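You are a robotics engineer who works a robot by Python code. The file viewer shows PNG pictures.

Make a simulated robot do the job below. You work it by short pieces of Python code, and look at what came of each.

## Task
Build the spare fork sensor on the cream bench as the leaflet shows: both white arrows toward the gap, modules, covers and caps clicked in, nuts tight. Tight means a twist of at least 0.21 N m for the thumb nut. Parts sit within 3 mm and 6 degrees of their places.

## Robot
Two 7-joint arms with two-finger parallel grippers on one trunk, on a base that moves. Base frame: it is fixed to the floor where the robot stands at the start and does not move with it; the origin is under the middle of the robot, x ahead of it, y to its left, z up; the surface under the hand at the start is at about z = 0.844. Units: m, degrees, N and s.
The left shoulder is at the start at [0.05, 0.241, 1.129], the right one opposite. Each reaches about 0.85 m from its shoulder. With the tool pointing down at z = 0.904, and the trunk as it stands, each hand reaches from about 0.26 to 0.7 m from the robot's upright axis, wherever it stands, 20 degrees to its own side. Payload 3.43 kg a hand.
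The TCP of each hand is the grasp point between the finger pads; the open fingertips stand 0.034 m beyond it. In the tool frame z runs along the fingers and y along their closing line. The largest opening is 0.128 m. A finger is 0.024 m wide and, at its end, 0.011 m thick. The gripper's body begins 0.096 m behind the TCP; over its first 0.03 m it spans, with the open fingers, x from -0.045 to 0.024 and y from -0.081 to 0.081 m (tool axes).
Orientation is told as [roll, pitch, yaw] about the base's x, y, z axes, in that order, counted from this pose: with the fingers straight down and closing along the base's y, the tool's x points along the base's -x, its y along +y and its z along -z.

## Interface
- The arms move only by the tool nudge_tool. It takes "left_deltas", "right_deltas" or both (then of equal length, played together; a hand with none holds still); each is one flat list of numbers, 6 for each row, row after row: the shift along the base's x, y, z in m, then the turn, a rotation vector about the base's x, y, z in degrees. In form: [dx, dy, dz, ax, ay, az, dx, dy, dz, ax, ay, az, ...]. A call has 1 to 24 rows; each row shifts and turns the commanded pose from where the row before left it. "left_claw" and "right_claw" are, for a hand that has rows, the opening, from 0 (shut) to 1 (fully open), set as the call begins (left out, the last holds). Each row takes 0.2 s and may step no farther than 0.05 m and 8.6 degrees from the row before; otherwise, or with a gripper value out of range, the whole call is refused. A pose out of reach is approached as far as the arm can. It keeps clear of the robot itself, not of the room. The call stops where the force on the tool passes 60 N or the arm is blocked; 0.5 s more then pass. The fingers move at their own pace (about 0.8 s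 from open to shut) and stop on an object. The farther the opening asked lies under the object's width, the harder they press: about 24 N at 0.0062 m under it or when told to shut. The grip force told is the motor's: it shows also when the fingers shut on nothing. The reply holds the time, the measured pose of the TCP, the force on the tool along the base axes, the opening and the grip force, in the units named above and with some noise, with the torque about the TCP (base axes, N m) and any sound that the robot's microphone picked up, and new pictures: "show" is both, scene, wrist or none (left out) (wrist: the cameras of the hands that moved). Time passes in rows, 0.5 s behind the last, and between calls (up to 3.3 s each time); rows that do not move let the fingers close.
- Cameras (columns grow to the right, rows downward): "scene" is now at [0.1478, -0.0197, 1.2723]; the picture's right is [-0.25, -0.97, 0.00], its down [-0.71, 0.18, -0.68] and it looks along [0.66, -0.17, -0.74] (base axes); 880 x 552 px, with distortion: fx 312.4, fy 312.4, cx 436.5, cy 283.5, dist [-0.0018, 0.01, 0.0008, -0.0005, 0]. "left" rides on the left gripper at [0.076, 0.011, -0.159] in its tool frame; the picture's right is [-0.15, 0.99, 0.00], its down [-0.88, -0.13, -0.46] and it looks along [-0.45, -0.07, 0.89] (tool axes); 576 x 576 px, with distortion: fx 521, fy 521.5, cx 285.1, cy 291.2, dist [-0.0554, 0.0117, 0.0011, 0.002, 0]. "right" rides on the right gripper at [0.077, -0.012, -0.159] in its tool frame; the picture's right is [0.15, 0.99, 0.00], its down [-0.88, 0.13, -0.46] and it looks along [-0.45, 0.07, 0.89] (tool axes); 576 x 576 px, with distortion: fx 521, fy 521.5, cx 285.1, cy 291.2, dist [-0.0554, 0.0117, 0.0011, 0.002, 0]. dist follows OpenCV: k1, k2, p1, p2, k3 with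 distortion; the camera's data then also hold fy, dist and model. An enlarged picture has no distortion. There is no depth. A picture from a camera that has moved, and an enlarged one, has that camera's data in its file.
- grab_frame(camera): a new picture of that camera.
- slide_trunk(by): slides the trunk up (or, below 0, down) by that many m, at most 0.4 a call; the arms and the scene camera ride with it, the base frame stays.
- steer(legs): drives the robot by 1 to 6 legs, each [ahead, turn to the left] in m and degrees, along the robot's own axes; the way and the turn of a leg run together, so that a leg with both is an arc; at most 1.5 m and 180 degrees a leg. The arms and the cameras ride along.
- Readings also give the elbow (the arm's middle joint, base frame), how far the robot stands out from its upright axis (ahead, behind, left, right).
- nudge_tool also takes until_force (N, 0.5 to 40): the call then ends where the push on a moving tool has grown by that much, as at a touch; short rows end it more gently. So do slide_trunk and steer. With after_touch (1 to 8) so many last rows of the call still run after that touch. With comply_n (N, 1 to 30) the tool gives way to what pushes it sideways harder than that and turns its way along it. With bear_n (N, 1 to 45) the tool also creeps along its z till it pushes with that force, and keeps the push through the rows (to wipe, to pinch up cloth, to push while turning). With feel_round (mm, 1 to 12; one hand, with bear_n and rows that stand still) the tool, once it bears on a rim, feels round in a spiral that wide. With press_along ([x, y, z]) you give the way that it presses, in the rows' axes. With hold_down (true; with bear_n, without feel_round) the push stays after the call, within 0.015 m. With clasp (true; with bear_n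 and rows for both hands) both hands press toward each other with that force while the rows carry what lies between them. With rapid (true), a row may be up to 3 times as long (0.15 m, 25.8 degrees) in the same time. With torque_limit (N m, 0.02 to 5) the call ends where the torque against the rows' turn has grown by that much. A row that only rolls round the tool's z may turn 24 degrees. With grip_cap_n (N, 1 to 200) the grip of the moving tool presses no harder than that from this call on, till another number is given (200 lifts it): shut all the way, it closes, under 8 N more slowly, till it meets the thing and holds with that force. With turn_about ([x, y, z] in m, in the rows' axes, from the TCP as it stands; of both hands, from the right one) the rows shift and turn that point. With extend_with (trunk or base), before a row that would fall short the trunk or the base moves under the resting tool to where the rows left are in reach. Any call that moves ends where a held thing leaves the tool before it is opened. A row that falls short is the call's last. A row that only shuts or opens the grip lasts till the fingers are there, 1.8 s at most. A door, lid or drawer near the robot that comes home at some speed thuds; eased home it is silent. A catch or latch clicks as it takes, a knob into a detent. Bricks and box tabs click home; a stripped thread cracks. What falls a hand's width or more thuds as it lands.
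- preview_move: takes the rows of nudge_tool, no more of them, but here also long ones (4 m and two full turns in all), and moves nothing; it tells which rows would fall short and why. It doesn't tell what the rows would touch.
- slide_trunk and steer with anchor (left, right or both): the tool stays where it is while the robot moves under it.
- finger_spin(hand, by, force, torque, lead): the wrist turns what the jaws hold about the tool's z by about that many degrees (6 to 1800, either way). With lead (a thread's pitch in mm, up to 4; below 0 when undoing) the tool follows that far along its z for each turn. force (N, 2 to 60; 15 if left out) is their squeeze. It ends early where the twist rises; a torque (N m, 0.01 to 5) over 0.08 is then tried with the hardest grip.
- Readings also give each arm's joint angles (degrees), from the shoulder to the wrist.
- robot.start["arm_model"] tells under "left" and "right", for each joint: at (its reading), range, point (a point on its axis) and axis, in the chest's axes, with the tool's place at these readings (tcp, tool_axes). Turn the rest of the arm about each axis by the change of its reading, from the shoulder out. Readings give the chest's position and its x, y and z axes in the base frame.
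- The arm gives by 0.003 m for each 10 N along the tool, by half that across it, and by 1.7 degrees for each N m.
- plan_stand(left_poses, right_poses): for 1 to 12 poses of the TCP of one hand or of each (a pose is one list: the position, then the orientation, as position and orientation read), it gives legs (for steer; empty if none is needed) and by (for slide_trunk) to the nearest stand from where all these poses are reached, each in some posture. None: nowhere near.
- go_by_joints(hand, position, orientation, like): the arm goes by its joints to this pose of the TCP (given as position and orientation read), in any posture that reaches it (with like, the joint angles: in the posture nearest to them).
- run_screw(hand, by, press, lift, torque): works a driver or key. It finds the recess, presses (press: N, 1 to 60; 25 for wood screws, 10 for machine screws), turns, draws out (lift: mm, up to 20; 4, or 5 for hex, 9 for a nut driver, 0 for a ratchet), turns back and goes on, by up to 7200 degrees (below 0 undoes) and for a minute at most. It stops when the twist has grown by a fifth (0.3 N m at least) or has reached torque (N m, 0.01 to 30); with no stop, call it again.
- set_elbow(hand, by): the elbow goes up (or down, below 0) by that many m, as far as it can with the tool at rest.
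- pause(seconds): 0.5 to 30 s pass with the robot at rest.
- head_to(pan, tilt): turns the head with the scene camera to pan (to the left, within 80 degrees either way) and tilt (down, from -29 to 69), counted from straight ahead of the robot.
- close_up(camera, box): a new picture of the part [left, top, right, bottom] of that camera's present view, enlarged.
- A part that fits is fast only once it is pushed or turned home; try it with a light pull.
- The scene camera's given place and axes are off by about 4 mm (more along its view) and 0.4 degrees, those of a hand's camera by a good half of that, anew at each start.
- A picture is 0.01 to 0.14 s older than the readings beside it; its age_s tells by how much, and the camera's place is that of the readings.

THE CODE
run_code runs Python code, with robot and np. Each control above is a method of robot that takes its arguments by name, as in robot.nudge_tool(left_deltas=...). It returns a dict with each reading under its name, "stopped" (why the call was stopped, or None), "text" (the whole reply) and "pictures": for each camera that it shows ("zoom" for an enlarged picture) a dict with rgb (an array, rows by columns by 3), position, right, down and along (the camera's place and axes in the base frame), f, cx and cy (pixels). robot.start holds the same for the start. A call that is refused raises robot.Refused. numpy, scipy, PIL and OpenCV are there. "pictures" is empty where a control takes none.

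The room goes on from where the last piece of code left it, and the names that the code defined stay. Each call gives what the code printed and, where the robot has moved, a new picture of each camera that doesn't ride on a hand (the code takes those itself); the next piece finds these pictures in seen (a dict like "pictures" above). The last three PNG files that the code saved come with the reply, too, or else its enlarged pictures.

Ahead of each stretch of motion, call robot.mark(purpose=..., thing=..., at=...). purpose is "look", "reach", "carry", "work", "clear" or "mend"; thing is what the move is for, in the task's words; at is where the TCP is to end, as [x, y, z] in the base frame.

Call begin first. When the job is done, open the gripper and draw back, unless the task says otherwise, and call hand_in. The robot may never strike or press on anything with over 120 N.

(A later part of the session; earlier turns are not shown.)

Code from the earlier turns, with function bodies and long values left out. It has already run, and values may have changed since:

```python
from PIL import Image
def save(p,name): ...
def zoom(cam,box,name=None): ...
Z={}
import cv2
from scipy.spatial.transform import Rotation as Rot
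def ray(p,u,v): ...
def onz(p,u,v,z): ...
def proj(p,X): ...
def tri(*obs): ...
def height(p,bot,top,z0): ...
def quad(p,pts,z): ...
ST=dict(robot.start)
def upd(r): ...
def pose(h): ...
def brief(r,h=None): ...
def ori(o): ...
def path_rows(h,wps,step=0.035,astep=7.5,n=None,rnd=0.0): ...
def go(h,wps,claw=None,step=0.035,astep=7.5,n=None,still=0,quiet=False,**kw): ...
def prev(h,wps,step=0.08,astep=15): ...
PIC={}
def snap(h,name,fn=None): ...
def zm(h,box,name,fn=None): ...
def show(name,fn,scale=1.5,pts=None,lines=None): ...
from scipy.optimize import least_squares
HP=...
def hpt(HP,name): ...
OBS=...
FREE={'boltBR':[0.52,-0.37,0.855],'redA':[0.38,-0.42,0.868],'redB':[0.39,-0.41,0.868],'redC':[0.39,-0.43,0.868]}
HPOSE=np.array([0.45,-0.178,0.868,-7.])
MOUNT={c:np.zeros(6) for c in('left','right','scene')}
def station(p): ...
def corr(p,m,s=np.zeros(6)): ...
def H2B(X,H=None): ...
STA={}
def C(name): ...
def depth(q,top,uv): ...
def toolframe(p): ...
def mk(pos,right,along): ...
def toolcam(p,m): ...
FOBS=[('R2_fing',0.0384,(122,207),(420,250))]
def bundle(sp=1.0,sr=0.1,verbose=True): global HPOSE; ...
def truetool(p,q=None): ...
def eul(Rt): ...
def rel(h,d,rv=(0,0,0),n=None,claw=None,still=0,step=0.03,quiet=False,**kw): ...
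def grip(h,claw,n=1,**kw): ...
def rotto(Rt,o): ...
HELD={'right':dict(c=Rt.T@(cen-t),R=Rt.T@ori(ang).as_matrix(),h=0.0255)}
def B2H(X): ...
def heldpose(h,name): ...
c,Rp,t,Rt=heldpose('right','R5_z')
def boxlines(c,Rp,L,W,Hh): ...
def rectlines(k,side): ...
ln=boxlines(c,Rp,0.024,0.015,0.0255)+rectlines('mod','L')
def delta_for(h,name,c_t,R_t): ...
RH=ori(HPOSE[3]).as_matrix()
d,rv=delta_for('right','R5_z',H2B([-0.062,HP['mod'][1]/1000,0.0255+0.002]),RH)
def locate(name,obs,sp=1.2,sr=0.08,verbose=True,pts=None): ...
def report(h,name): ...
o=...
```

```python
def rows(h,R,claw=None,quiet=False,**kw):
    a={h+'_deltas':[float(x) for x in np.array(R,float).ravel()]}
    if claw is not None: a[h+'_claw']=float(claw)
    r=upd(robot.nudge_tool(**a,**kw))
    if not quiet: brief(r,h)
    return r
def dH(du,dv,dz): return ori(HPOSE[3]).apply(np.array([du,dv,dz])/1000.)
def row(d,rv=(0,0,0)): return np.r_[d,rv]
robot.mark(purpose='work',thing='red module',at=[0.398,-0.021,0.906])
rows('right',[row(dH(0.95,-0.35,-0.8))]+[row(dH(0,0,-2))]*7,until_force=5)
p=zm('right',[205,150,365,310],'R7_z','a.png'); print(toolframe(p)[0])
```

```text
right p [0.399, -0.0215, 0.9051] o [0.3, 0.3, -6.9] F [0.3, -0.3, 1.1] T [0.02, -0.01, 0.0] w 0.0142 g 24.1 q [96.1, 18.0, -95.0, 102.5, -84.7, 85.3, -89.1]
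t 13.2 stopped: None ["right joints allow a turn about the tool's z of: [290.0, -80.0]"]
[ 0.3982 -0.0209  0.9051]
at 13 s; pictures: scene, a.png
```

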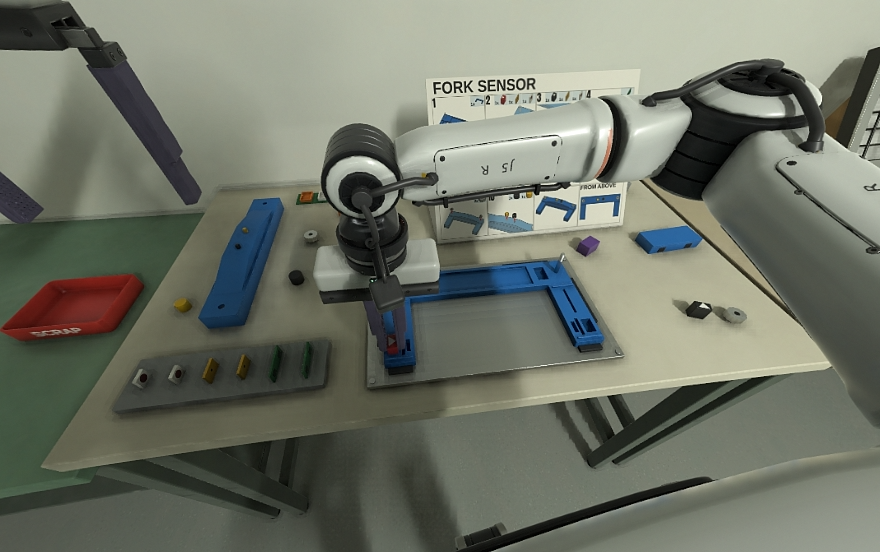

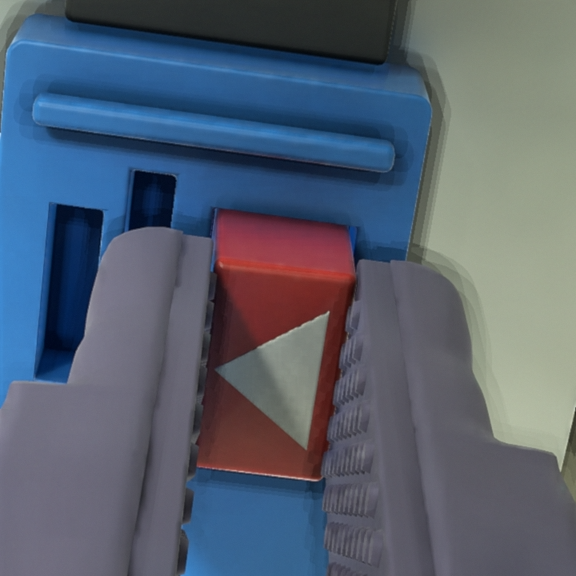

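```python
rows('right',[row(dH(0,0,-1))]*6,until_force=14)
p=zm('right',[205,150,365,310],'R8_z','a.png'); print(toolframe(p)[0])
```

```text
right p [0.399, -0.0214, 0.9049] o [0.5, 0.1, -6.9] F [-1.9, -2.3, 13.9] T [-0.06, 0.01, 0.05] w 0.0142 g 23.8 q [96.0, 18.1, -95.0, 102.6, -84.9, 85.2, -89.0]
t 14.5 stopped: None ["right joints allow a turn about the tool's z of: [290.0, -80.0]"]
[ 0.3983 -0.0211  0.9047]
at 15 s; pictures: scene, a.png
```

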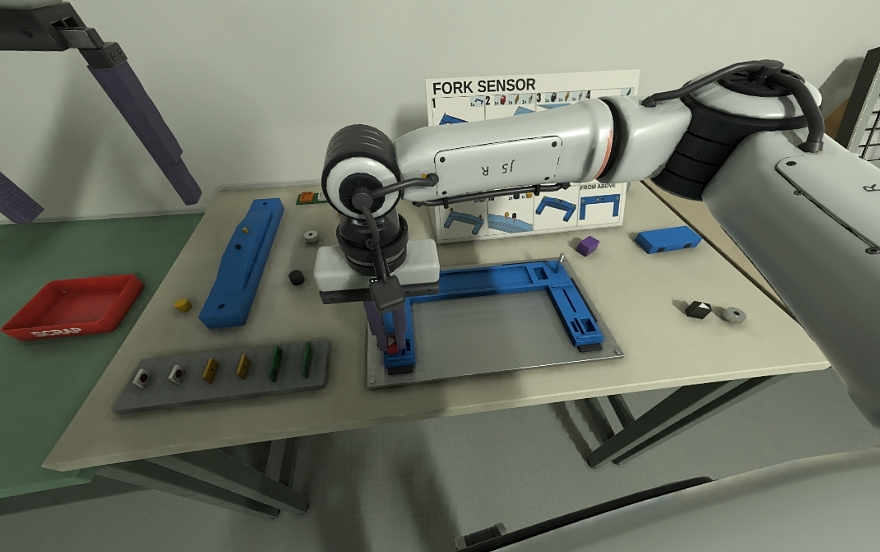

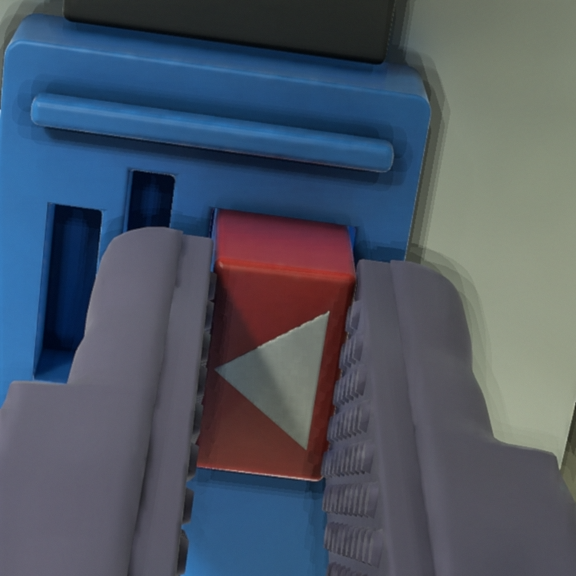

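```python
print(ST['text']); print([k for k in ST])
r=rows('right',[row(dH(0,0,-1))]*5,until_force=12)
p=zm('right',[205,150,365,310],'R9_z','a.png'); print(toolframe(p)[0])
```

```text
clock: 14.5
left_position: [0.4917, 0.2247, 1.1202]
left_orientation: [0.0, 0.1, 0.1]
left_wrist_force: [0.2, 0.0, 0.0]
left_ft_torque: [-0.01, 0.0, -0.01]
left_width: 0.128
left_finger_force: 0.0
left_joint angles: [111.2, 36.6, -81.0, 79.2, -76.2, 114.1, -133.1]
left_elbow: [0.2903, 0.4087, 1.2277]
right_position: [0.399, -0.0214, 0.9049]
right_orientation: [0.5, 0.1, -6.9]
right_wrist_force: [-1.9, -2.3, 13.9]
right_ft_torque: [-0.06, 0.01, 0.05]
right_width: 0.0142
right_finger_force: 23.8
right_joint angles: [96.0, 18.1, -95.0, 102.6, -84.9, 85.2, -89.0]
right_elbow: [0.351, -0.3183, 1.1607]
right joints allow a turn about the tool's z of: [290.0, -80.0]
trunk travel left (down, up): [-0.3, 0.101]
robot x, y, heading: [-0.0014, 0.0001, 0.1]
stands out: [0.539, 0.28, 0.477, 0.371]
chest position: [-0.0006, 0.0006, 1.1314]
chest axes: [[1.0, 0.0, 0.001], [0.0, 1.0, 0.0001], [-0.001, -0.0001, 1.0]]
head pan, tilt: [-14.2, 47.4]
['stopped', 'text', 'clock', 'left_position', 'left_orientation', 'left_wrist_force', 'left_ft_torque', 'left_width', 'left_finger_force', 'left_joint angles', 'left_elbow', 'right_position', 'right_orientation', 'right_wrist_force', 'right_ft_torque', 'right_width', 'right_finger_force', 'right_joint angles', 'right_elbow', 'trunk travel left (down, up)', 'robot x, y, heading', 'stands out', 'chest position', 'chest axes', 'head pan, tilt', 'pictures', 'arm_model', "right joints allow a turn about the tool's z of", 'left_mean force', 'right_mean force']
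right p [0.399, -0.0211, 0.9048] o [0.5, 0.0, -6.9] F [-1.1, -4.0, 23.5] T [-0.1, 0.04, 0.01] w 0.0142 g 23.8 q [95.9, 18.0, -95.0, 102.4, -85.1, 85.2, -89.1]
t 15.7 stopped: None ["right joints allow a turn about the tool's z of: [260.0, -80.0]"]
[ 0.3984 -0.0208  0.9046]
at 16 s; pictures: scene, a.png
```

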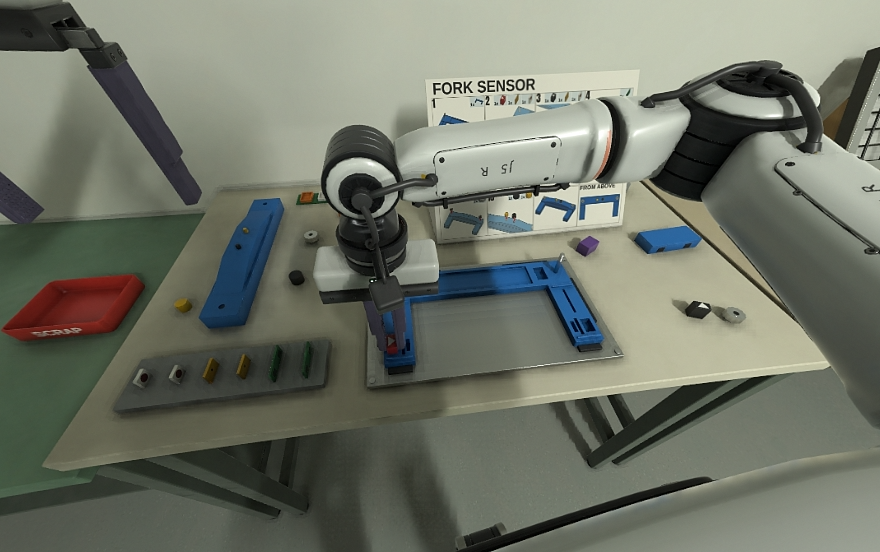

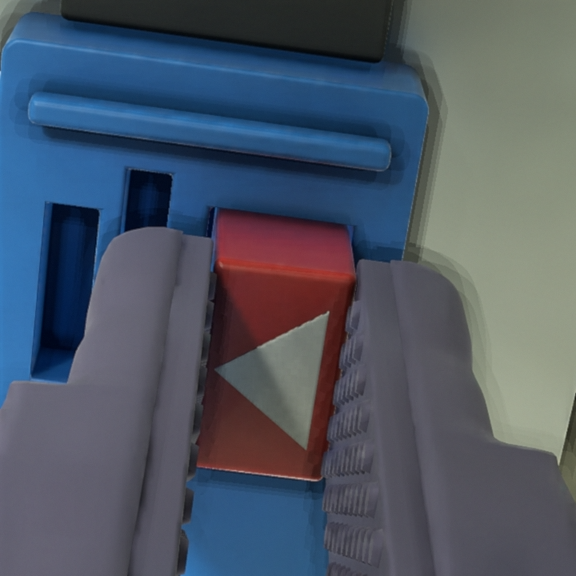

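```python
r=rows('right',[row(dH(0,0,4.5))]*3+[row(dH(0,0,0))]*2)
p=zm('right',[205,150,365,310],'R10_z','a.png'); print(toolframe(p)[0])
```

```text
right p [0.3996, -0.0208, 0.9069] o [0.5, 0.2, -6.9] F [-0.7, -0.4, -0.1] T [-0.01, 0.01, -0.02] w 0.0142 g 24.3 q [96.2, 18.1, -94.7, 102.5, -84.5, 85.6, -89.1]
t 16.8 stopped: None ["right joints allow a turn about the tool's z of: [290.0, -80.0]"]
[ 0.3992 -0.0214  0.9076]
at 17 s; pictures: scene, a.png
```

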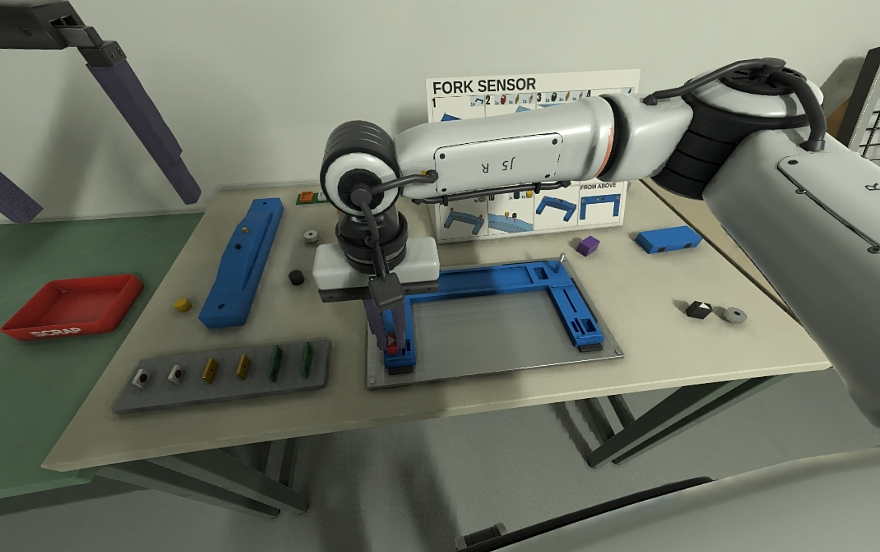

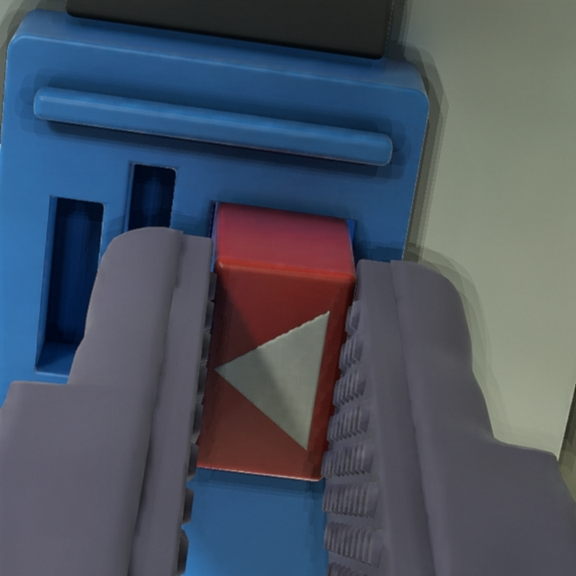

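```python
def deep(k,side,dz):
    L=rectlines(k,side); return L+[(a-[0,0,dz],b-[0,0,dz]) for a,b in L]+[(a,a-[0,0,dz]) for a,b in L]
q=C('R1_prong'); im=np.clip((q['rgb']/255.)**0.5*255,0,255).astype(np.uint8); q['rgb']=im
show(q,'a.png',1.6); show(q,'b.png',1.6,lines=deep('mod','R',0.012)+deep('lens','R',0.012))
```

```text
at 17 s; pictures: a.png, b.png
```

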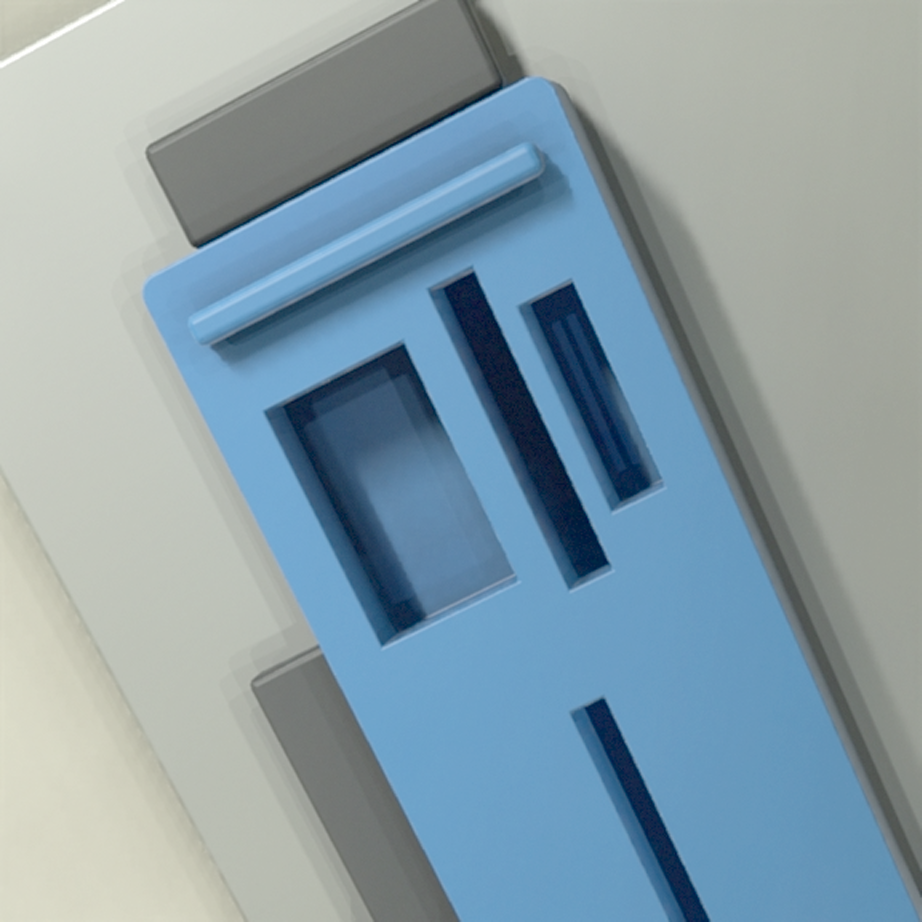

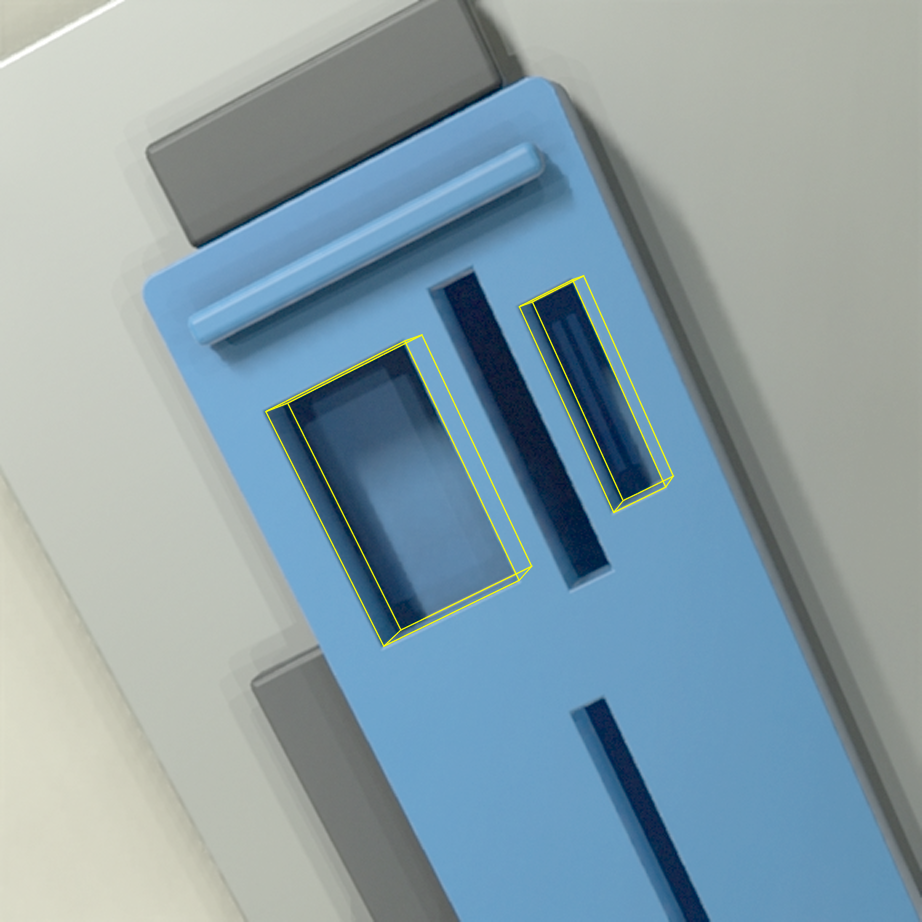

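```python
robot.mark(purpose='carry',thing='red module',at=[0.398,-0.021,0.9045])
rows('right',[row(dH(0,0,-1.8))]*2,quiet=True); print(ST['right_wrist_force'])
robot.mark(purpose='clear',thing='red module',at=[0.398,-0.021,0.95])
grip('right',0.22,quiet=True)
P=quad(C('S_right'),[(577,393),(642,401),(655,433),(586,423)],0.871)
p0=pose('right')[0]
robot.mark(purpose='reach',thing='black module',at=[0.349,-0.533,0.893])
go('right',[(p0+[0,0,0.03],None),(p0+[0,-0.04,0.06],-12),([P.mean(0)[0],P.mean(0)[1],0.955],-115)],claw=0.3,step=0.045,astep=8)
snap('right','R11'); zm('right',[215,150,335,270],'R11_z','a.png')
show('L0_0','b.png',1); show('L0_1','c.png',1)
```

```text
[-0.8, -0.7, 3.8]
centre [ 0.3491 -0.5323  0.871 ]
   [ 0.3605 -0.5258  0.871 ] len 22.9 ang -113.8
   [ 0.3512 -0.5468  0.871 ] len 15.9 ang 150.5
   [ 0.3374 -0.539   0.871 ] len 23.6 ang 64.6
   [ 0.3475 -0.5176  0.871 ] len 15.3 ang -32.2
right p [0.3481, -0.5308, 0.9521] o [0.0, 0.5, -114.9] F [-0.3, -0.2, -0.2] T [0.0, 0.01, -0.04] w 0.038 g 0.1 q [99.0, 93.1, -88.3, 100.6, -88.0, 100.4, -57.3]
t 22.7 stopped: None ["right joints allow a turn about the tool's z of: [230.0, -110.0]"]
at 23 s; pictures: scene, a.png, b.png, c.png
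```

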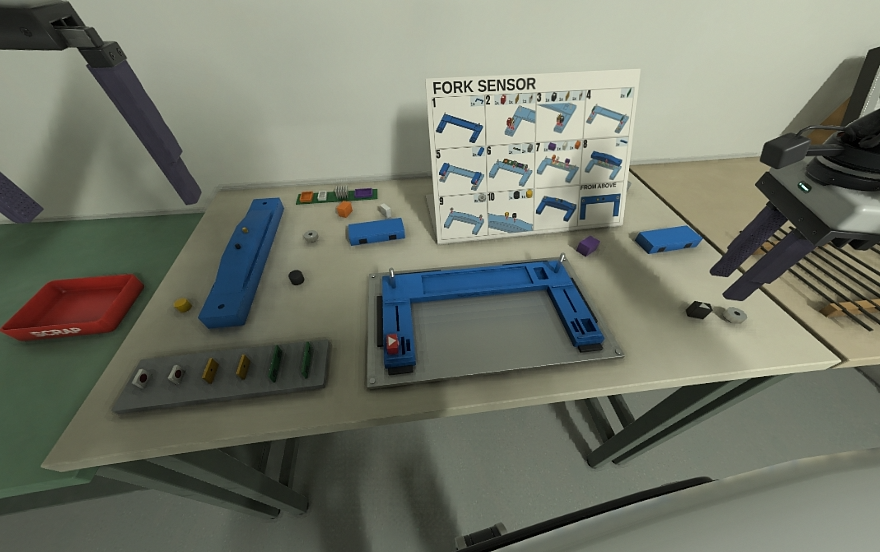

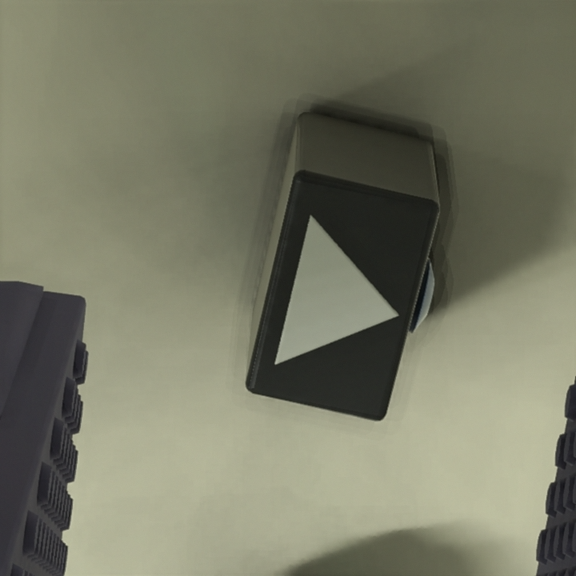

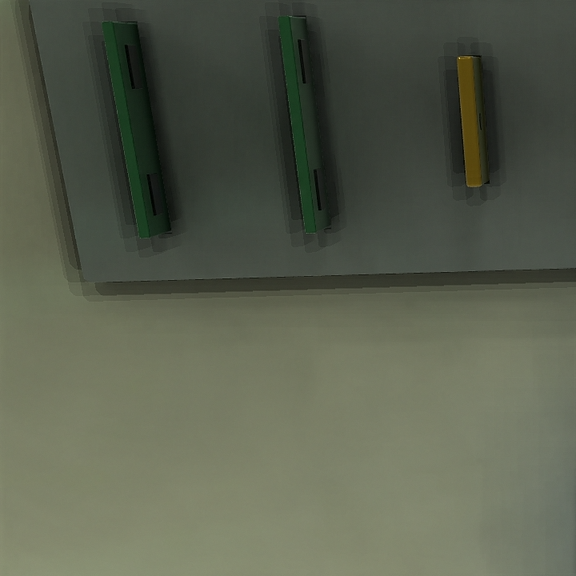

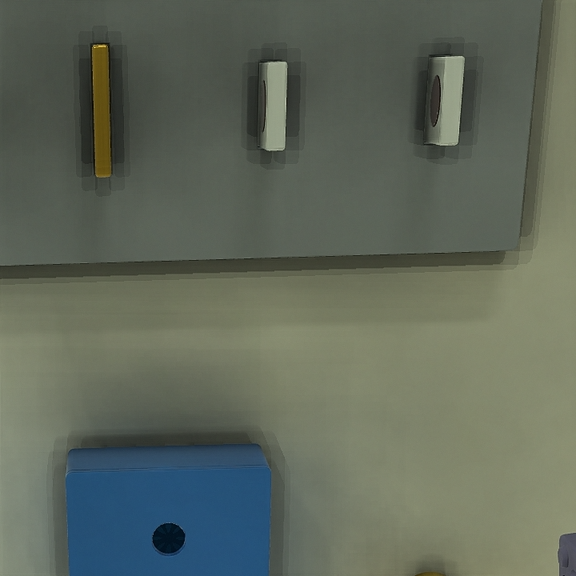

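```python
for k in('tray','tray2','back','cover'): PIC['S_'+k]=Z[k]; Z[k]['cam']='scene'
OBJ={} # top rectangles: x,y,z (mm), yaw, L, W ; corners: f/b along L (f = -), l/r across (l = +)
def opt(o,c):
    x,y,z,a,L,W=o; return (np.array([x,y,z])+ori(a).apply([{'f':-1,'b':1,'0':0}[c[0]]*L/2,{'l':1,'r':-1,'0':0}[c[1]]*W/2,0]))/1000
def addrect(pic,name,**cs):
    OBS.setdefault(pic,{}).update({f'{name}:{c}':uv for c,uv in cs.items()})
from scipy.sparse import lil_matrix
def bundle(sp=0.6,sr=0.07,verbose=True):
    global HPOSE
    hk=list(HP); fk=list(FREE); sk=sorted({station(PIC[n]) for n in OBS}); ck=list(MOUNT); ok=list(OBJ)
    x0=np.r_[np.ravel([HP[k] for k in hk]),np.ravel([FREE[k] for k in fk])*1000,HPOSE[:3]*1000,HPOSE[3],np.ravel([MOUNT[c] for c in ck]),np.ravel([STA.get(s,np.zeros(6)) for s in sk]),np.ravel([OBJ[k] for k in ok]),11.5,1.2]
    def un(x):
        i=0; hp={k:x[4*j:4*j+4] for j,k in enumerate(hk)}; i=4*len(hk)
        fr={k:x[i+3*j:i+3*j+3]/1000 for j,k in enumerate(fk)}; i+=3*len(fk)
        H=np.r_[x[i:i+3]/1000,x[i+3]]; i+=4
        M={c:x[i+6*j:i+6*j+6] for j,c in enumerate(ck)}; i+=6*len(ck)
        S={s:x[i+6*j:i+6*j+6] for j,s in enumerate(sk)}; i+=6*len(sk)
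        O={s:x[i+6*j:i+6*j+6] for j,s in enumerate(ok)}
        return hp,fr,H,M,S,O
    cache={}
    def res(x,det=False):
        hp,fr,H,M,S,O=un(x); out=[]; D={}
        hkey=np.r_[np.ravel(list(hp.values())),H].tobytes()
        for n,o in OBS.items():
            p=PIC[n]; st=S[station(p)]
            key=(n,M[p['cam']].tobytes(),st.tobytes(),hkey if any('.' in k for k in o) else 0,b''.join((fr[k] if k in fr else O[k.split(':')[0]]).tobytes() for k in o if '.' not in k))
            if key not in cache:
                q=corr(p,M[p['cam']],st)
                X=np.array([fr[k] if k in fr else opt(O[k.split(':')[0]],k.split(':')[1]) if ':' in k else H2B(hpt(hp,k),H) for k in o])
                cache[key]=proj(q,X)-np.array(list(o.values()))
            e=cache[key]; w=np.array([1.6 if ':' in k else 0.8 for k in o])[:,None]
            out.append((e/w).ravel()); D[n]=round(float(np.sqrt((e**2).mean())),2)
        for n,w,a,b in FOBS:
            key=('f',n,M[PIC[n]['cam']].tobytes(),x[-2:].tobytes())
            if key not in cache:
                q=toolcam(PIC[n],M[PIC[n]['cam']]); y=w/2+x[-1]/1000
                cache[key]=proj(q,np.array([[x[-2]/1000,-y,0.034],[x[-2]/1000,y,0.034]]))-np.array([a,b])
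            e=cache[key]; out.append(e.ravel()/(PIC[n]['f']*0.0002/0.2)); D['f'+n]=e.ravel().round(1)
        for c in ck: out.append(M[c]/(np.r_[4,4,6,.4,.4,.4] if c=='scene' else np.r_[2,2,3,.25,.25,.25]))
        for s in sk: out.append(S[s]/np.r_[sp,sp,sp,sr,sr,sr])
        out.append([hp['mod'][0]+62,hp['stud'][3],(x[-2]-11.5)/0.7,(x[-1]-1.2)/0.4])
        return D if det else np.concatenate(out)
    r=least_squares(res,x0,loss='soft_l1',f_scale=2,max_nfev=15); hp,fr,HPOSE,M,S,O=un(r.x)
    HP.update(hp); FREE.update(fr); MOUNT.update(M); STA.update(S); OBJ.update(O)
    if verbose:
        print(res(r.x,True),r.x[-2:]); print('H',HPOSE); print(MOUNT)
        for k in OBJ: print(k,OBJ[k].round(2))
        for s in S:
            if np.abs(S[s][:3]).max()>0.6: print(s[0],np.array(s[1:]),S[s].round(2))
for n,y,L,W in[('lens1',300,20,5),('lens2',255,20,5),('ap1',205,30,4),('ap2',160,30,4),('brd1',115,50,3),('brd2',70,50,3)]: OBJ[n]=np.array([420,y,870,-7,L,W],float)
addrect('L0_1','ap1',fr=(92,43),fl=(108,43),bl=(111,177),br=(95,177))
addrect('L0_1','lens2',fr=(266,61),fl=(287,60),bl=(284,150),br=(265,151))
addrect('L0_1','lens1',fr=(443,56),fl=(464,55),bl=(457,144),br=(438,145))
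addrect('L0_0','brd2',fr=(102,22),fl=(113,22),bl=(150,236),br=(139,237))
addrect('L0_0','brd1',fr=(279,16),fl=(290,16),bl=(316,232),br=(305,233))
addrect('L0_0','ap2',fr=(458,56),fl=(473,56),bl=(481,186),br=(466,187))
addrect('S_tray2','lens1',bl=(112,261),br=(135,259),fr=(90,345),fl=(67,347))
addrect('S_tray2','lens2',bl=(329,237),br=(352,235),fr=(313,319),fl=(291,321))
addrect('S_tray2','ap1',bl=(551,194),br=(570,192),fr=(524,317),fl=(504,318))
addrect('S_tray2','ap2',bl=(761,171),br=(777,170),fr=(739,291),fl=(722,293))
addrect('S_tray','brd1',bl=(621,197),br=(629,196),fr=(600,313),fl=(591,314))
addrect('S_tray','brd2',bl=(736,185),br=(744,185),fr=(724,301),fl=(715,301))
import time; t0=time.time(); bundle(); print(time.time()-t0)
l=OBJ['lens1']/1000
prev('left',[([l[0],l[1],0.94],83),([l[0],l[1],0.89],83),([l[0],l[1],0.94],83),([0.394,-0.044,0.94],83),([0.394,-0.044,0.9],83)])
```

```text
{'R1_prong': 0.53, 'R1_back': 0.72, 'R0_0': 1.02, 'R0_1': 0.6, 'R2_back': 0.53, 'R2_red': 0.16, 'R1_red': 0.36, 'S_right': 3.26, 'S_left': 0.77, 'S_fork': 3.98, 'R3_z': 0.17, 'R5_z': 0.54, 'S5': 1.05, 'R6_z': 0.69, 'L0_1': 7.33, 'L0_0': 8.21, 'S_tray2': 34.72, 'S_tray': 43.96, 'fR2_fing': array([ 4.4, -0. ,  4.2, -0.6])} [11.2624  1.2452]
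H [ 0.44   -0.1833  0.8685 -6.6045]
{'left': array([-0.4492,  0.2891, -0.594 , -0.1398, -0.6198, -5.0139]), 'right': array([ 1.7058,  0.0464, -0.3502,  0.1117,  0.0397, -0.0472]), 'scene': array([ 4.4421,  3.2167,  2.9636, -0.1055,  0.2749, -0.2939])}
lens1 [421.89 299.12 870.94  -6.9   19.84   4.85]
lens2 [421.26 255.15 871.53  -6.98  20.02   4.99]
ap1 [419.6  207.97 870.17  -6.76  30.     4.03]
ap2 [418.63 163.28 869.63  -6.94  30.07   3.95]
brd1 [418.52 116.54 869.73  -6.87  50.22   2.97]
brd2 [418.18  70.98 869.8   -6.79  50.17   2.98]
left [0.4153 0.2366 1.2794] [-0.07 -0.39  0.6  -0.77 -0.    1.49]
right [ 0.3197 -0.0248  1.0784] [-0.13 -0.66 -0.3  -0.17  0.03 -0.02]
right [ 0.3602 -0.2726  1.1831] [ 0.31 -0.29 -1.19 -0.09 -0.01  0.06]
right [ 0.3608 -0.349   1.1231] [-0.78 -0.12  0.16 -0.05 -0.03  0.02]
right [ 0.3906 -0.2064  1.2224] [ 0.23 -0.73  1.52 -0.05  0.12 -0.12]
scene [ 0.1478 -0.0197  1.2723] [ 3.09 -1.4  -5.29 -0.63  0.06 -0.04]
7.035109996795654
every row is in reach
at 23 s; pictures: scene
```

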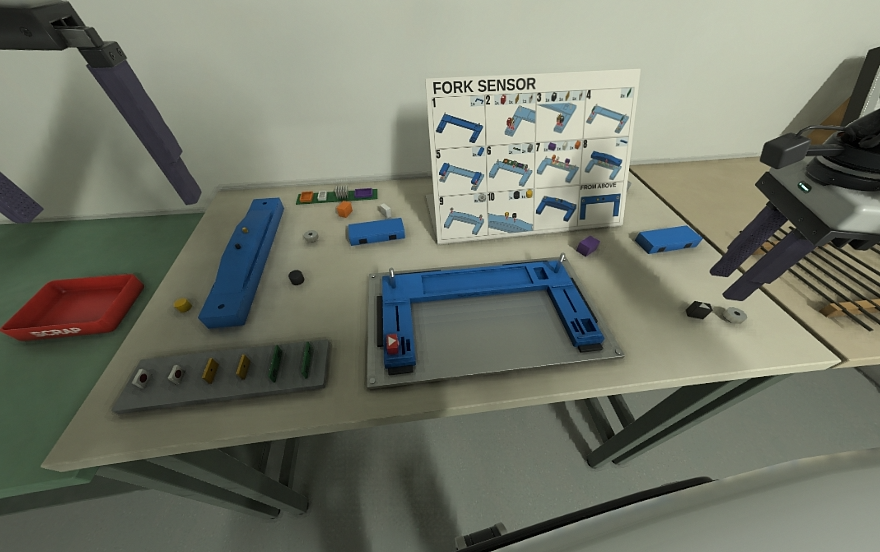

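```python
MOUNT['left']=np.zeros(6); MOUNT['scene']=np.array([4.3964,2.0645,-3.2238,-0.1731,0.0779,-0.2695]); MOUNT['right']=np.array([2.0252,-0.1541,-0.5877,0.1272,0.1137,-0.0117])
for s in STA: STA[s]=np.zeros(6)
def initobj(n):
    P={}
    for c in('fl','fr','bl','br'):
        ob=[(C(pn),*o[f'{n}:{c}']) for pn,o in OBS.items() if f'{n}:{c}' in o]; P[c]=tri(*ob)[0]*1000
    e=P['bl']+P['br']-P['fl']-P['fr']; w=P['fl']+P['bl']-P['fr']-P['br']
    OBJ[n]=np.r_[sum(P.values())/4,np.degrees(np.arctan2(e[1],e[0])),np.linalg.norm(e[:2])/2,np.linalg.norm(w[:2])/2]
for n in OBJ: initobj(n); print(n,OBJ[n].round(1))
bundle()
```

```text
lens1 [431.4 321.  874.5  -6.5  19.7   4.8]
lens2 [426.4 277.8 874.5  -6.3  19.9   4.9]
ap1 [421.3 234.6 874.1  -6.6  29.7   4. ]
ap2 [416.4 191.2 873.8  -7.2  29.4   3.7]
brd1 [411.3 147.6 873.4  -7.1  49.4   2.9]
brd2 [406.  104.  872.7  -7.   49.4   3. ]
{'R1_prong': 0.57, 'R1_back': 0.68, 'R0_0': 0.92, 'R0_1': 0.64, 'R2_back': 0.86, 'R2_red': 0.38, 'R1_red': 0.22, 'S_right': 1.18, 'S_left': 0.48, 'S_fork': 0.91, 'R3_z': 0.23, 'R5_z': 0.54, 'S5': 0.78, 'R6_z': 0.69, 'L0_1': 0.78, 'L0_0': 0.65, 'S_tray2': 1.18, 'S_tray': 1.67, 'fR2_fing': array([ 3.8,  0.5,  2.6, -0.1])} [11.4555  1.2303]
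H [ 0.44   -0.1827  0.868  -6.5954]
{'left': array([-0.0108,  0.0533, -0.0702, -0.0982, -0.0153, -0.1845]), 'right': array([ 1.9084,  0.0124, -0.9522,  0.1482,  0.0394, -0.0854]), 'scene': array([ 4.4202,  1.9371, -3.9054, -0.1742,  0.1546, -0.3206])}
lens1 [431.32 320.95 874.47  -6.43  19.68   4.8 ]
lens2 [426.4  277.59 874.39  -6.27  19.87   4.81]
ap1 [421.41 234.36 873.99  -6.53  29.71   3.99]
ap2 [416.56 190.96 873.74  -7.22  29.45   3.68]
brd1 [411.42 147.53 873.36  -7.05  49.45   2.92]
brd2 [406.18 103.9  872.72  -6.95  49.42   2.98]
at 23 s; pictures: none, as the robot has not moved
```

```python
l=OBJ['lens1']/1000
robot.mark(purpose='reach',thing='lens',at=[l[0],l[1],0.899])
go('left',[([0.455,0.283,1.01],50)],claw=0.27,step=0.04)
snap('left','L1','a.png')
def zat(h,X,size,name,fn=None):
    q=C(snap(h,'_tmp')); u,v=proj(q,X)[0]; s=size/2
    if h=='scene': b=[u-s*1.6,v-s,u+s*1.6,v+s]
    else:
        u=np.clip(u,s,576-s); v=np.clip(v,s,576-s); b=[u-s,v-s,u+s,v+s]
    return zm(h,b,name,fn)
zat('left',[0.428,0.28,0.874],220,'L1_z','b.png')
go('left',[([l[0],l[1],0.93],83.4)],step=0.03)
snap('left','L2'); zm('left',[215,160,355,300],'L2_z','c.png'); zm('left',[215,40,355,180],'L2_y')
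```

```text
left p [0.4532, 0.283, 1.0103] o [0.3, 0.0, 49.9] F [-0.1, 0.1, -0.4] T [0.0, 0.03, 0.02] w 0.0339 g 0.1 q [113.3, 54.4, -100.0, 100.4, -75.1, 96.7, -84.4]
t 24.9 stopped: None ["left joints allow a turn about the tool's z of: [90.0, -260.0]"]
left p [0.4316, 0.3208, 0.9302] o [-0.4, -0.2, 83.6] F [-0.4, -0.3, -0.2] T [0.0, 0.04, -0.03] w 0.0339 g 0.0 q [109.0, 63.7, -106.9, 108.4, -82.4, 87.5, -53.1]
t 26.6 stopped: None ["left joints allow a turn about the tool's z of: [120.0, -220.0]"]
at 27 s; pictures: scene, a.png, b.png, c.png
```

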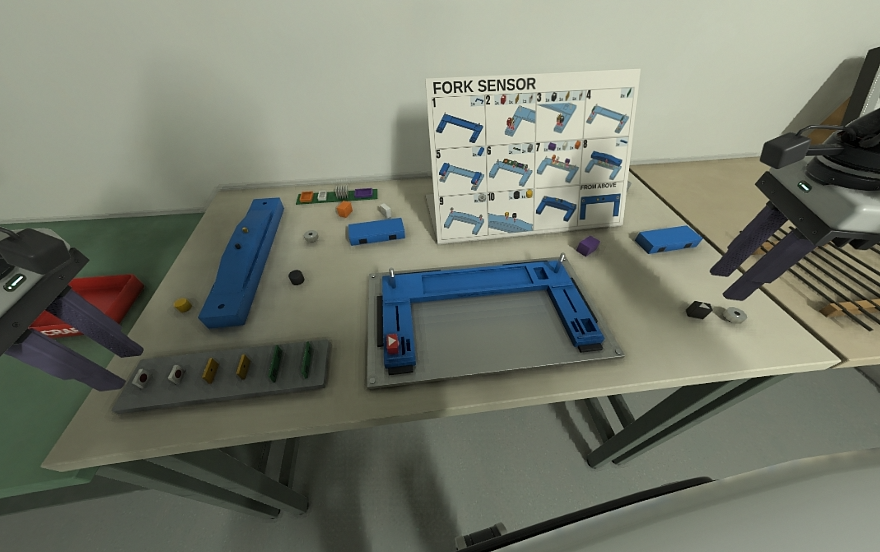

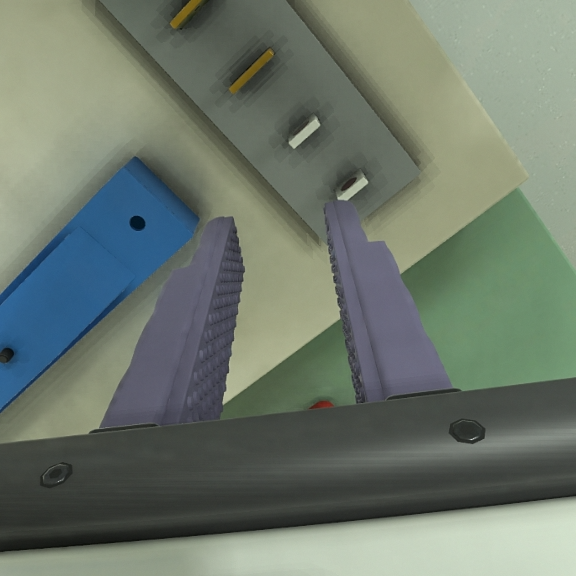

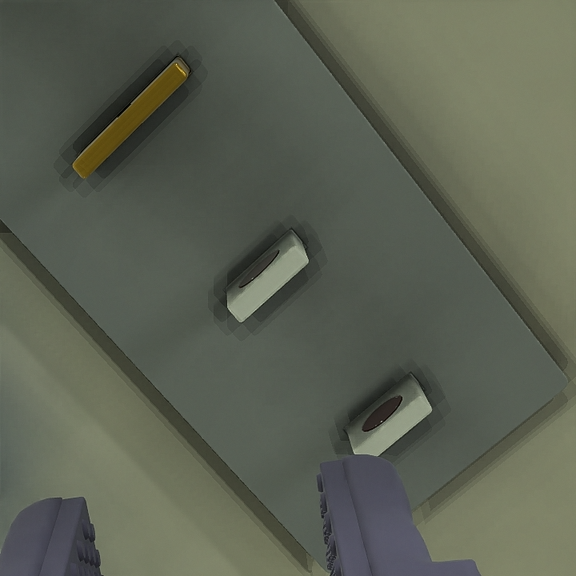

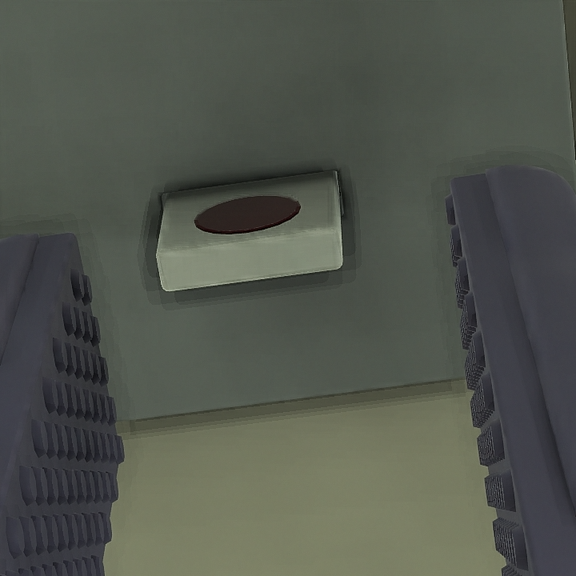

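```python
addrect('L2_z','lens1',br=(155,250),fr=(341,227),fl=(344,267),bl=(161,292))
addrect('L1_z','ap1',fr=(179,61),fl=(191,73),bl=(84,180),br=(72,167))
addrect('L1_z','lens2',fr=(298,245),fl=(312,260),bl=(240,323),br=(226,308))
addrect('L1_z','lens1',fr=(420,394),fl=(434,409))
FOBS.append(('L2_z',0.0339,(76,234),(451,178)))
OBS['L1']={'cvh1':(137.5,223)}; OBS['L0_1']['cvh1']=(168.5,538); OBS['S_cover']={'cvh1':(366,439)}; FREE['cvh1']=np.array([0.53,0.236,0.88])
import inspect
_ls=least_squares
def least_squares(f,x0,**kw):
    if 'max_nfev' in kw: kw['max_nfev']=40; kw['x_scale']='jac'
    return _ls(f,x0,**kw)
bundle()
t,Rt=truetool(PIC['L2_z']); print(t,eul(Rt))
ln=[]
for n in('lens1','lens2','ap1'):
    o=OBJ[n]; ln+=boxlines(o[:3]/1000,ori(o[3]).as_matrix(),o[4]/1000,o[5]/1000,0.021)
show(C('L2_z'),'a.png',1.5,lines=ln); show(C('L2_y'),'b.png',1.5,lines=ln)
```

```text
{'R1_prong': 0.53, 'R1_back': 0.56, 'R0_0': 0.9, 'R0_1': 0.59, 'R2_back': 0.47, 'R2_red': 0.17, 'R1_red': 0.14, 'S_right': 1.16, 'S_left': 0.37, 'S_fork': 0.67, 'R3_z': 0.2, 'R5_z': 0.51, 'S5': 0.81, 'R6_z': 0.67, 'L0_1': 0.66, 'L0_0': 0.51, 'S_tray2': 0.89, 'S_tray': 0.49, 'L2_z': 1.07, 'L1_z': 0.96, 'L1': 0.07, 'S_cover': 0.68, 'fR2_fing': array([ 0.6,  0.8,  0.1, -0.3]), 'fL2_z': array([-0.7, -2. ,  0.9,  1.1])} [11.2494  1.0863]
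H [ 0.441  -0.1823  0.8656 -6.6783]
{'left': array([ 1.2407,  0.494 , -0.439 , -0.4131, -0.0135, -0.1534]), 'right': array([2.2091, 0.0542, 0.965 , 0.1821, 0.0364, 0.0385]), 'scene': array([ 3.0169,  2.469 , -1.8637, -0.2021,  0.238 , -0.2281])}
lens1 [434.92 321.87 870.46  -6.47  20.02   4.71]
lens2 [429.86 278.3  870.5   -6.48  20.15   4.62]
ap1 [424.67 234.69 870.35  -6.2   30.2    3.74]
ap2 [419.68 190.98 870.32  -6.9   29.74   3.6 ]
brd1 [414.51 147.12 870.12  -7.04  49.9    2.93]
brd2 [409.21 103.2  869.68  -7.    49.81   2.94]
left [0.4101 0.244  1.0877] [-0.03  0.68  0.08  0.03 -0.    0.01]
right [ 0.3515 -0.3565  1.0533] [ 0.29  0.74 -0.26  0.03 -0.01 -0.  ]
right [ 0.3608 -0.349   1.1231] [-0.79  0.13  0.25  0.02  0.02  0.  ]
right [ 0.3906 -0.2064  1.2224] [ 0.34 -0.72  1.12 -0.02 -0.   -0.06]
[0.4305 0.3194 0.9291] [-0.3439 -0.1979 83.6139]
at 27 s; pictures: a.png, b.png
```

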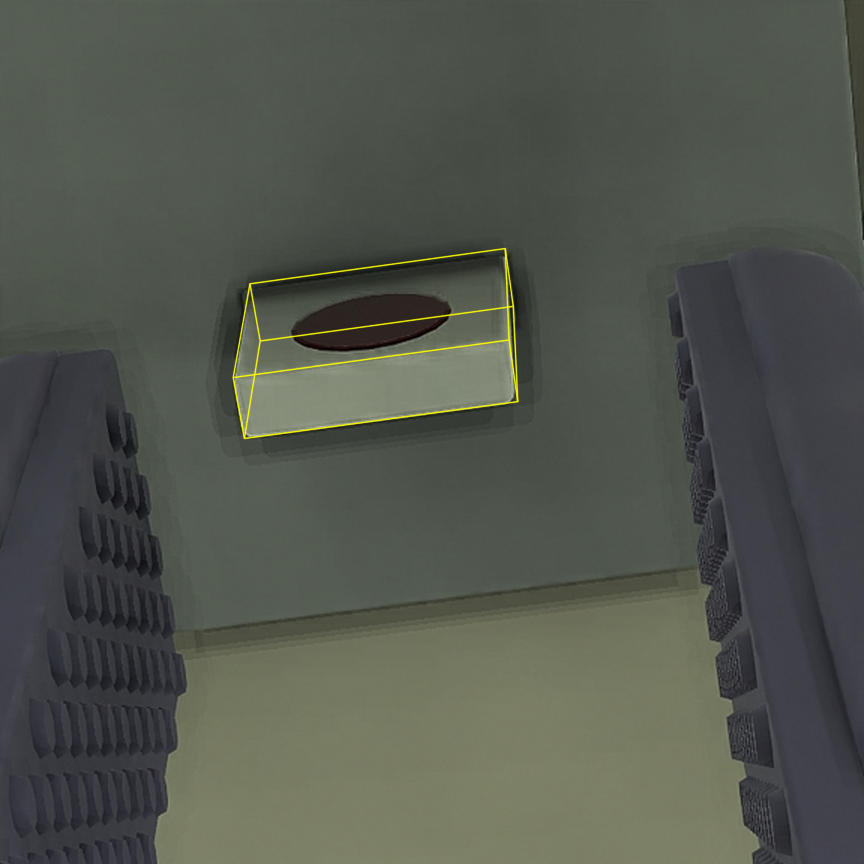

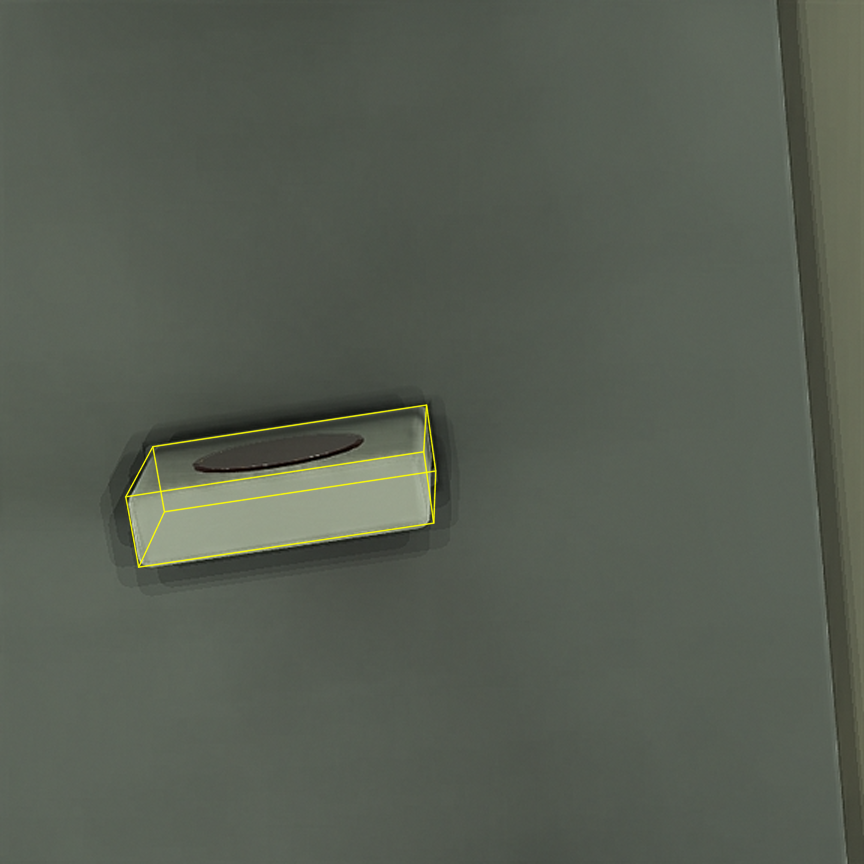

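```python
def crop(name,u,v,r=16,s=12):
    im=PIC[name]['rgb']; M=np.array([[s,0,-(u-r)*s],[0,s,-(v-r)*s]],float)
    return cv2.warpAffine(im,M,(2*r*s,2*r*s),flags=cv2.INTER_CUBIC)
Image.fromarray(np.vstack([np.hstack([crop('R0',112,200),crop('R0',450,246)]),np.hstack([crop('L0',116,238),crop('L0',450,190)])])).save('a.png')
```

```text
at 27 s; pictures: a.png
```

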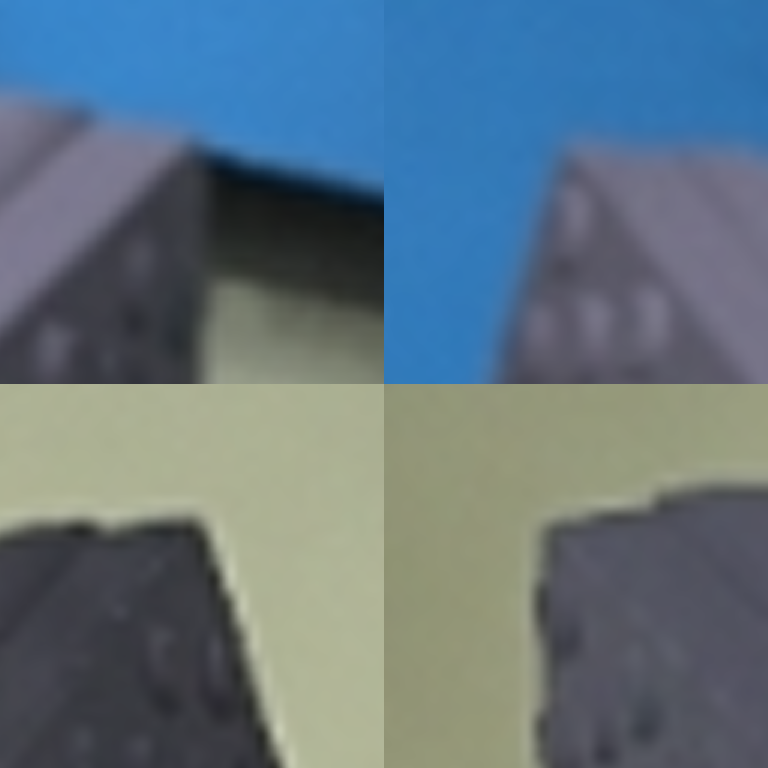

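```python
FOBS+= [('R0',0.128,(113.1,195.8),(448.8,241.5)),('L0',0.128,(116.9,232.9),(447.25,185.5))]
addrect('L2_y','lens2',br=(84,331),fr=(288,302),fl=(291,347),bl=(90,378))
bundle()
t,Rt=truetool(PIC['L2_z']); print(t,eul(Rt))
for k in HP: print(k,HP[k].round(2))
print('table',tri((C('R1_red'),410,245),(C('R2_red'),376,130)),FREE['redA'])
for a,b,c in[((120,207),None,None)]: pass
print('rib',[B2H(tri((C('R5_z'),*a),(C('S5'),*b))[0])*1000 for a,b in[((71,75),(480,376)),((399,121),(288,396))]])
```

```text
{'R1_prong': 0.53, 'R1_back': 0.55, 'R0_0': 0.9, 'R0_1': 0.59, 'R2_back': 0.47, 'R2_red': 0.16, 'R1_red': 0.14, 'S_right': 1.14, 'S_left': 0.37, 'S_fork': 0.68, 'R3_z': 0.2, 'R5_z': 0.51, 'S5': 0.8, 'R6_z': 0.67, 'L0_1': 0.69, 'L0_0': 0.52, 'S_tray2': 1.06, 'S_tray': 0.48, 'L2_z': 1.08, 'L1_z': 0.87, 'L1': 0.06, 'S_cover': 0.55, 'L2_y': 1.42, 'fR2_fing': array([-1. ,  0.2,  0.6, -1.1]), 'fL2_z': array([-0.9, -2.7, -0.7, -0. ]), 'fR0': array([ 0.5, -0.1, -0.1,  0.6]), 'fL0': array([0.2, 0.1, 0.4, 0.4])} [11.5057  0.9333]
H [ 0.4418 -0.1825  0.8621 -6.7622]
{'left': array([ 1.1031,  0.3543,  0.4572, -0.3718,  0.0228, -0.0712]), 'right': array([ 2.3881, -0.5026,  3.7661,  0.1807,  0.0041,  0.1255]), 'scene': array([ 2.9858,  3.4025, -0.4733, -0.2534,  0.2153, -0.1484])}
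lens1 [435.01 322.04 869.39  -6.55  20.04   4.71]
lens2 [429.82 278.47 869.45  -6.62  20.41   4.53]
ap1 [424.61 234.84 869.29  -6.25  30.2    3.74]
ap2 [419.56 191.15 869.24  -6.95  29.73   3.6 ]
brd1 [414.34 147.3  869.04  -7.09  49.88   2.92]
brd2 [408.99 103.41 868.6   -7.04  49.79   2.94]
left [0.4101 0.244  1.0877] [ 0.09  0.66  0.03  0.03 -0.01  0.03]
left [0.4153 0.2366 1.2794] [ 0.35 -0.62  0.01 -0.06 -0.04 -0.03]
right [ 0.3515 -0.3565  1.0533] [ 0.25  0.83 -0.33  0.04 -0.01 -0.  ]
right [ 0.3608 -0.349   1.1231] [-0.77  0.2   0.26  0.03  0.02  0.01]
right [ 0.3906 -0.2064  1.2224] [ 0.36 -1.14  1.41 -0.04 -0.01 -0.05]
[0.4306 0.3194 0.9291] [-0.3492 -0.1986 83.6289]
mod [-62.   155.21  24.8   16.02]
ap [-62.06 140.32  30.97   5.17]
lens [-62.   132.35  21.05   6.02]
brd [-10.16 146.26  50.84   3.91]
term [  58.02 -120.22   30.95   19.05]
main [ 57.96   0.08  44.61 197.33]
stud [ 58.14 149.24  44.69  -0.  ]
table (array([ 0.3864, -0.415 ,  0.8401]), [0.11, 0.11]) [ 0.3754 -0.4293  0.8657]
rib [array([-83.4627, 127.2032,   2.4024]), array([-84.4712, 165.1856,   4.9318])]
at 27 s; pictures: none, as the robot has not moved
```

```python
zm('scene',[675,240,775,330],'S11r','a.png'); zm('scene',[95,325,195,405],'S11l','b.png')
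def toolpts(name,w,xs=(11.5,-11.5),d=1.0):
    t,Rt=truetool(PIC[name]); return np.array([t+Rt@np.array([x/1000,s*(w/2+d/1000),0.034]) for x in xs for s in(-1,1)])
print(proj(C('S11r'),toolpts('R11_z',0.038))); print(proj(C('S11l'),toolpts('L2_z',0.0339))); print(proj(C('S5'),toolpts('R5_z',0.0142)))
```

```text
[[433.5914 327.5003]
 [368.5979 212.6469]
 [536.1408 341.5226]
 [465.2594 225.2874]]
[[412.825  208.9594]
 [319.415  380.5675]
 [285.5671 222.8941]
 [183.9603 396.3245]]
[[376.1402 281.2055]
 [291.733  291.0519]
 [369.7913 181.978 ]
 [288.2016 191.1605]]
at 27 s; pictures: a.png, b.png
```

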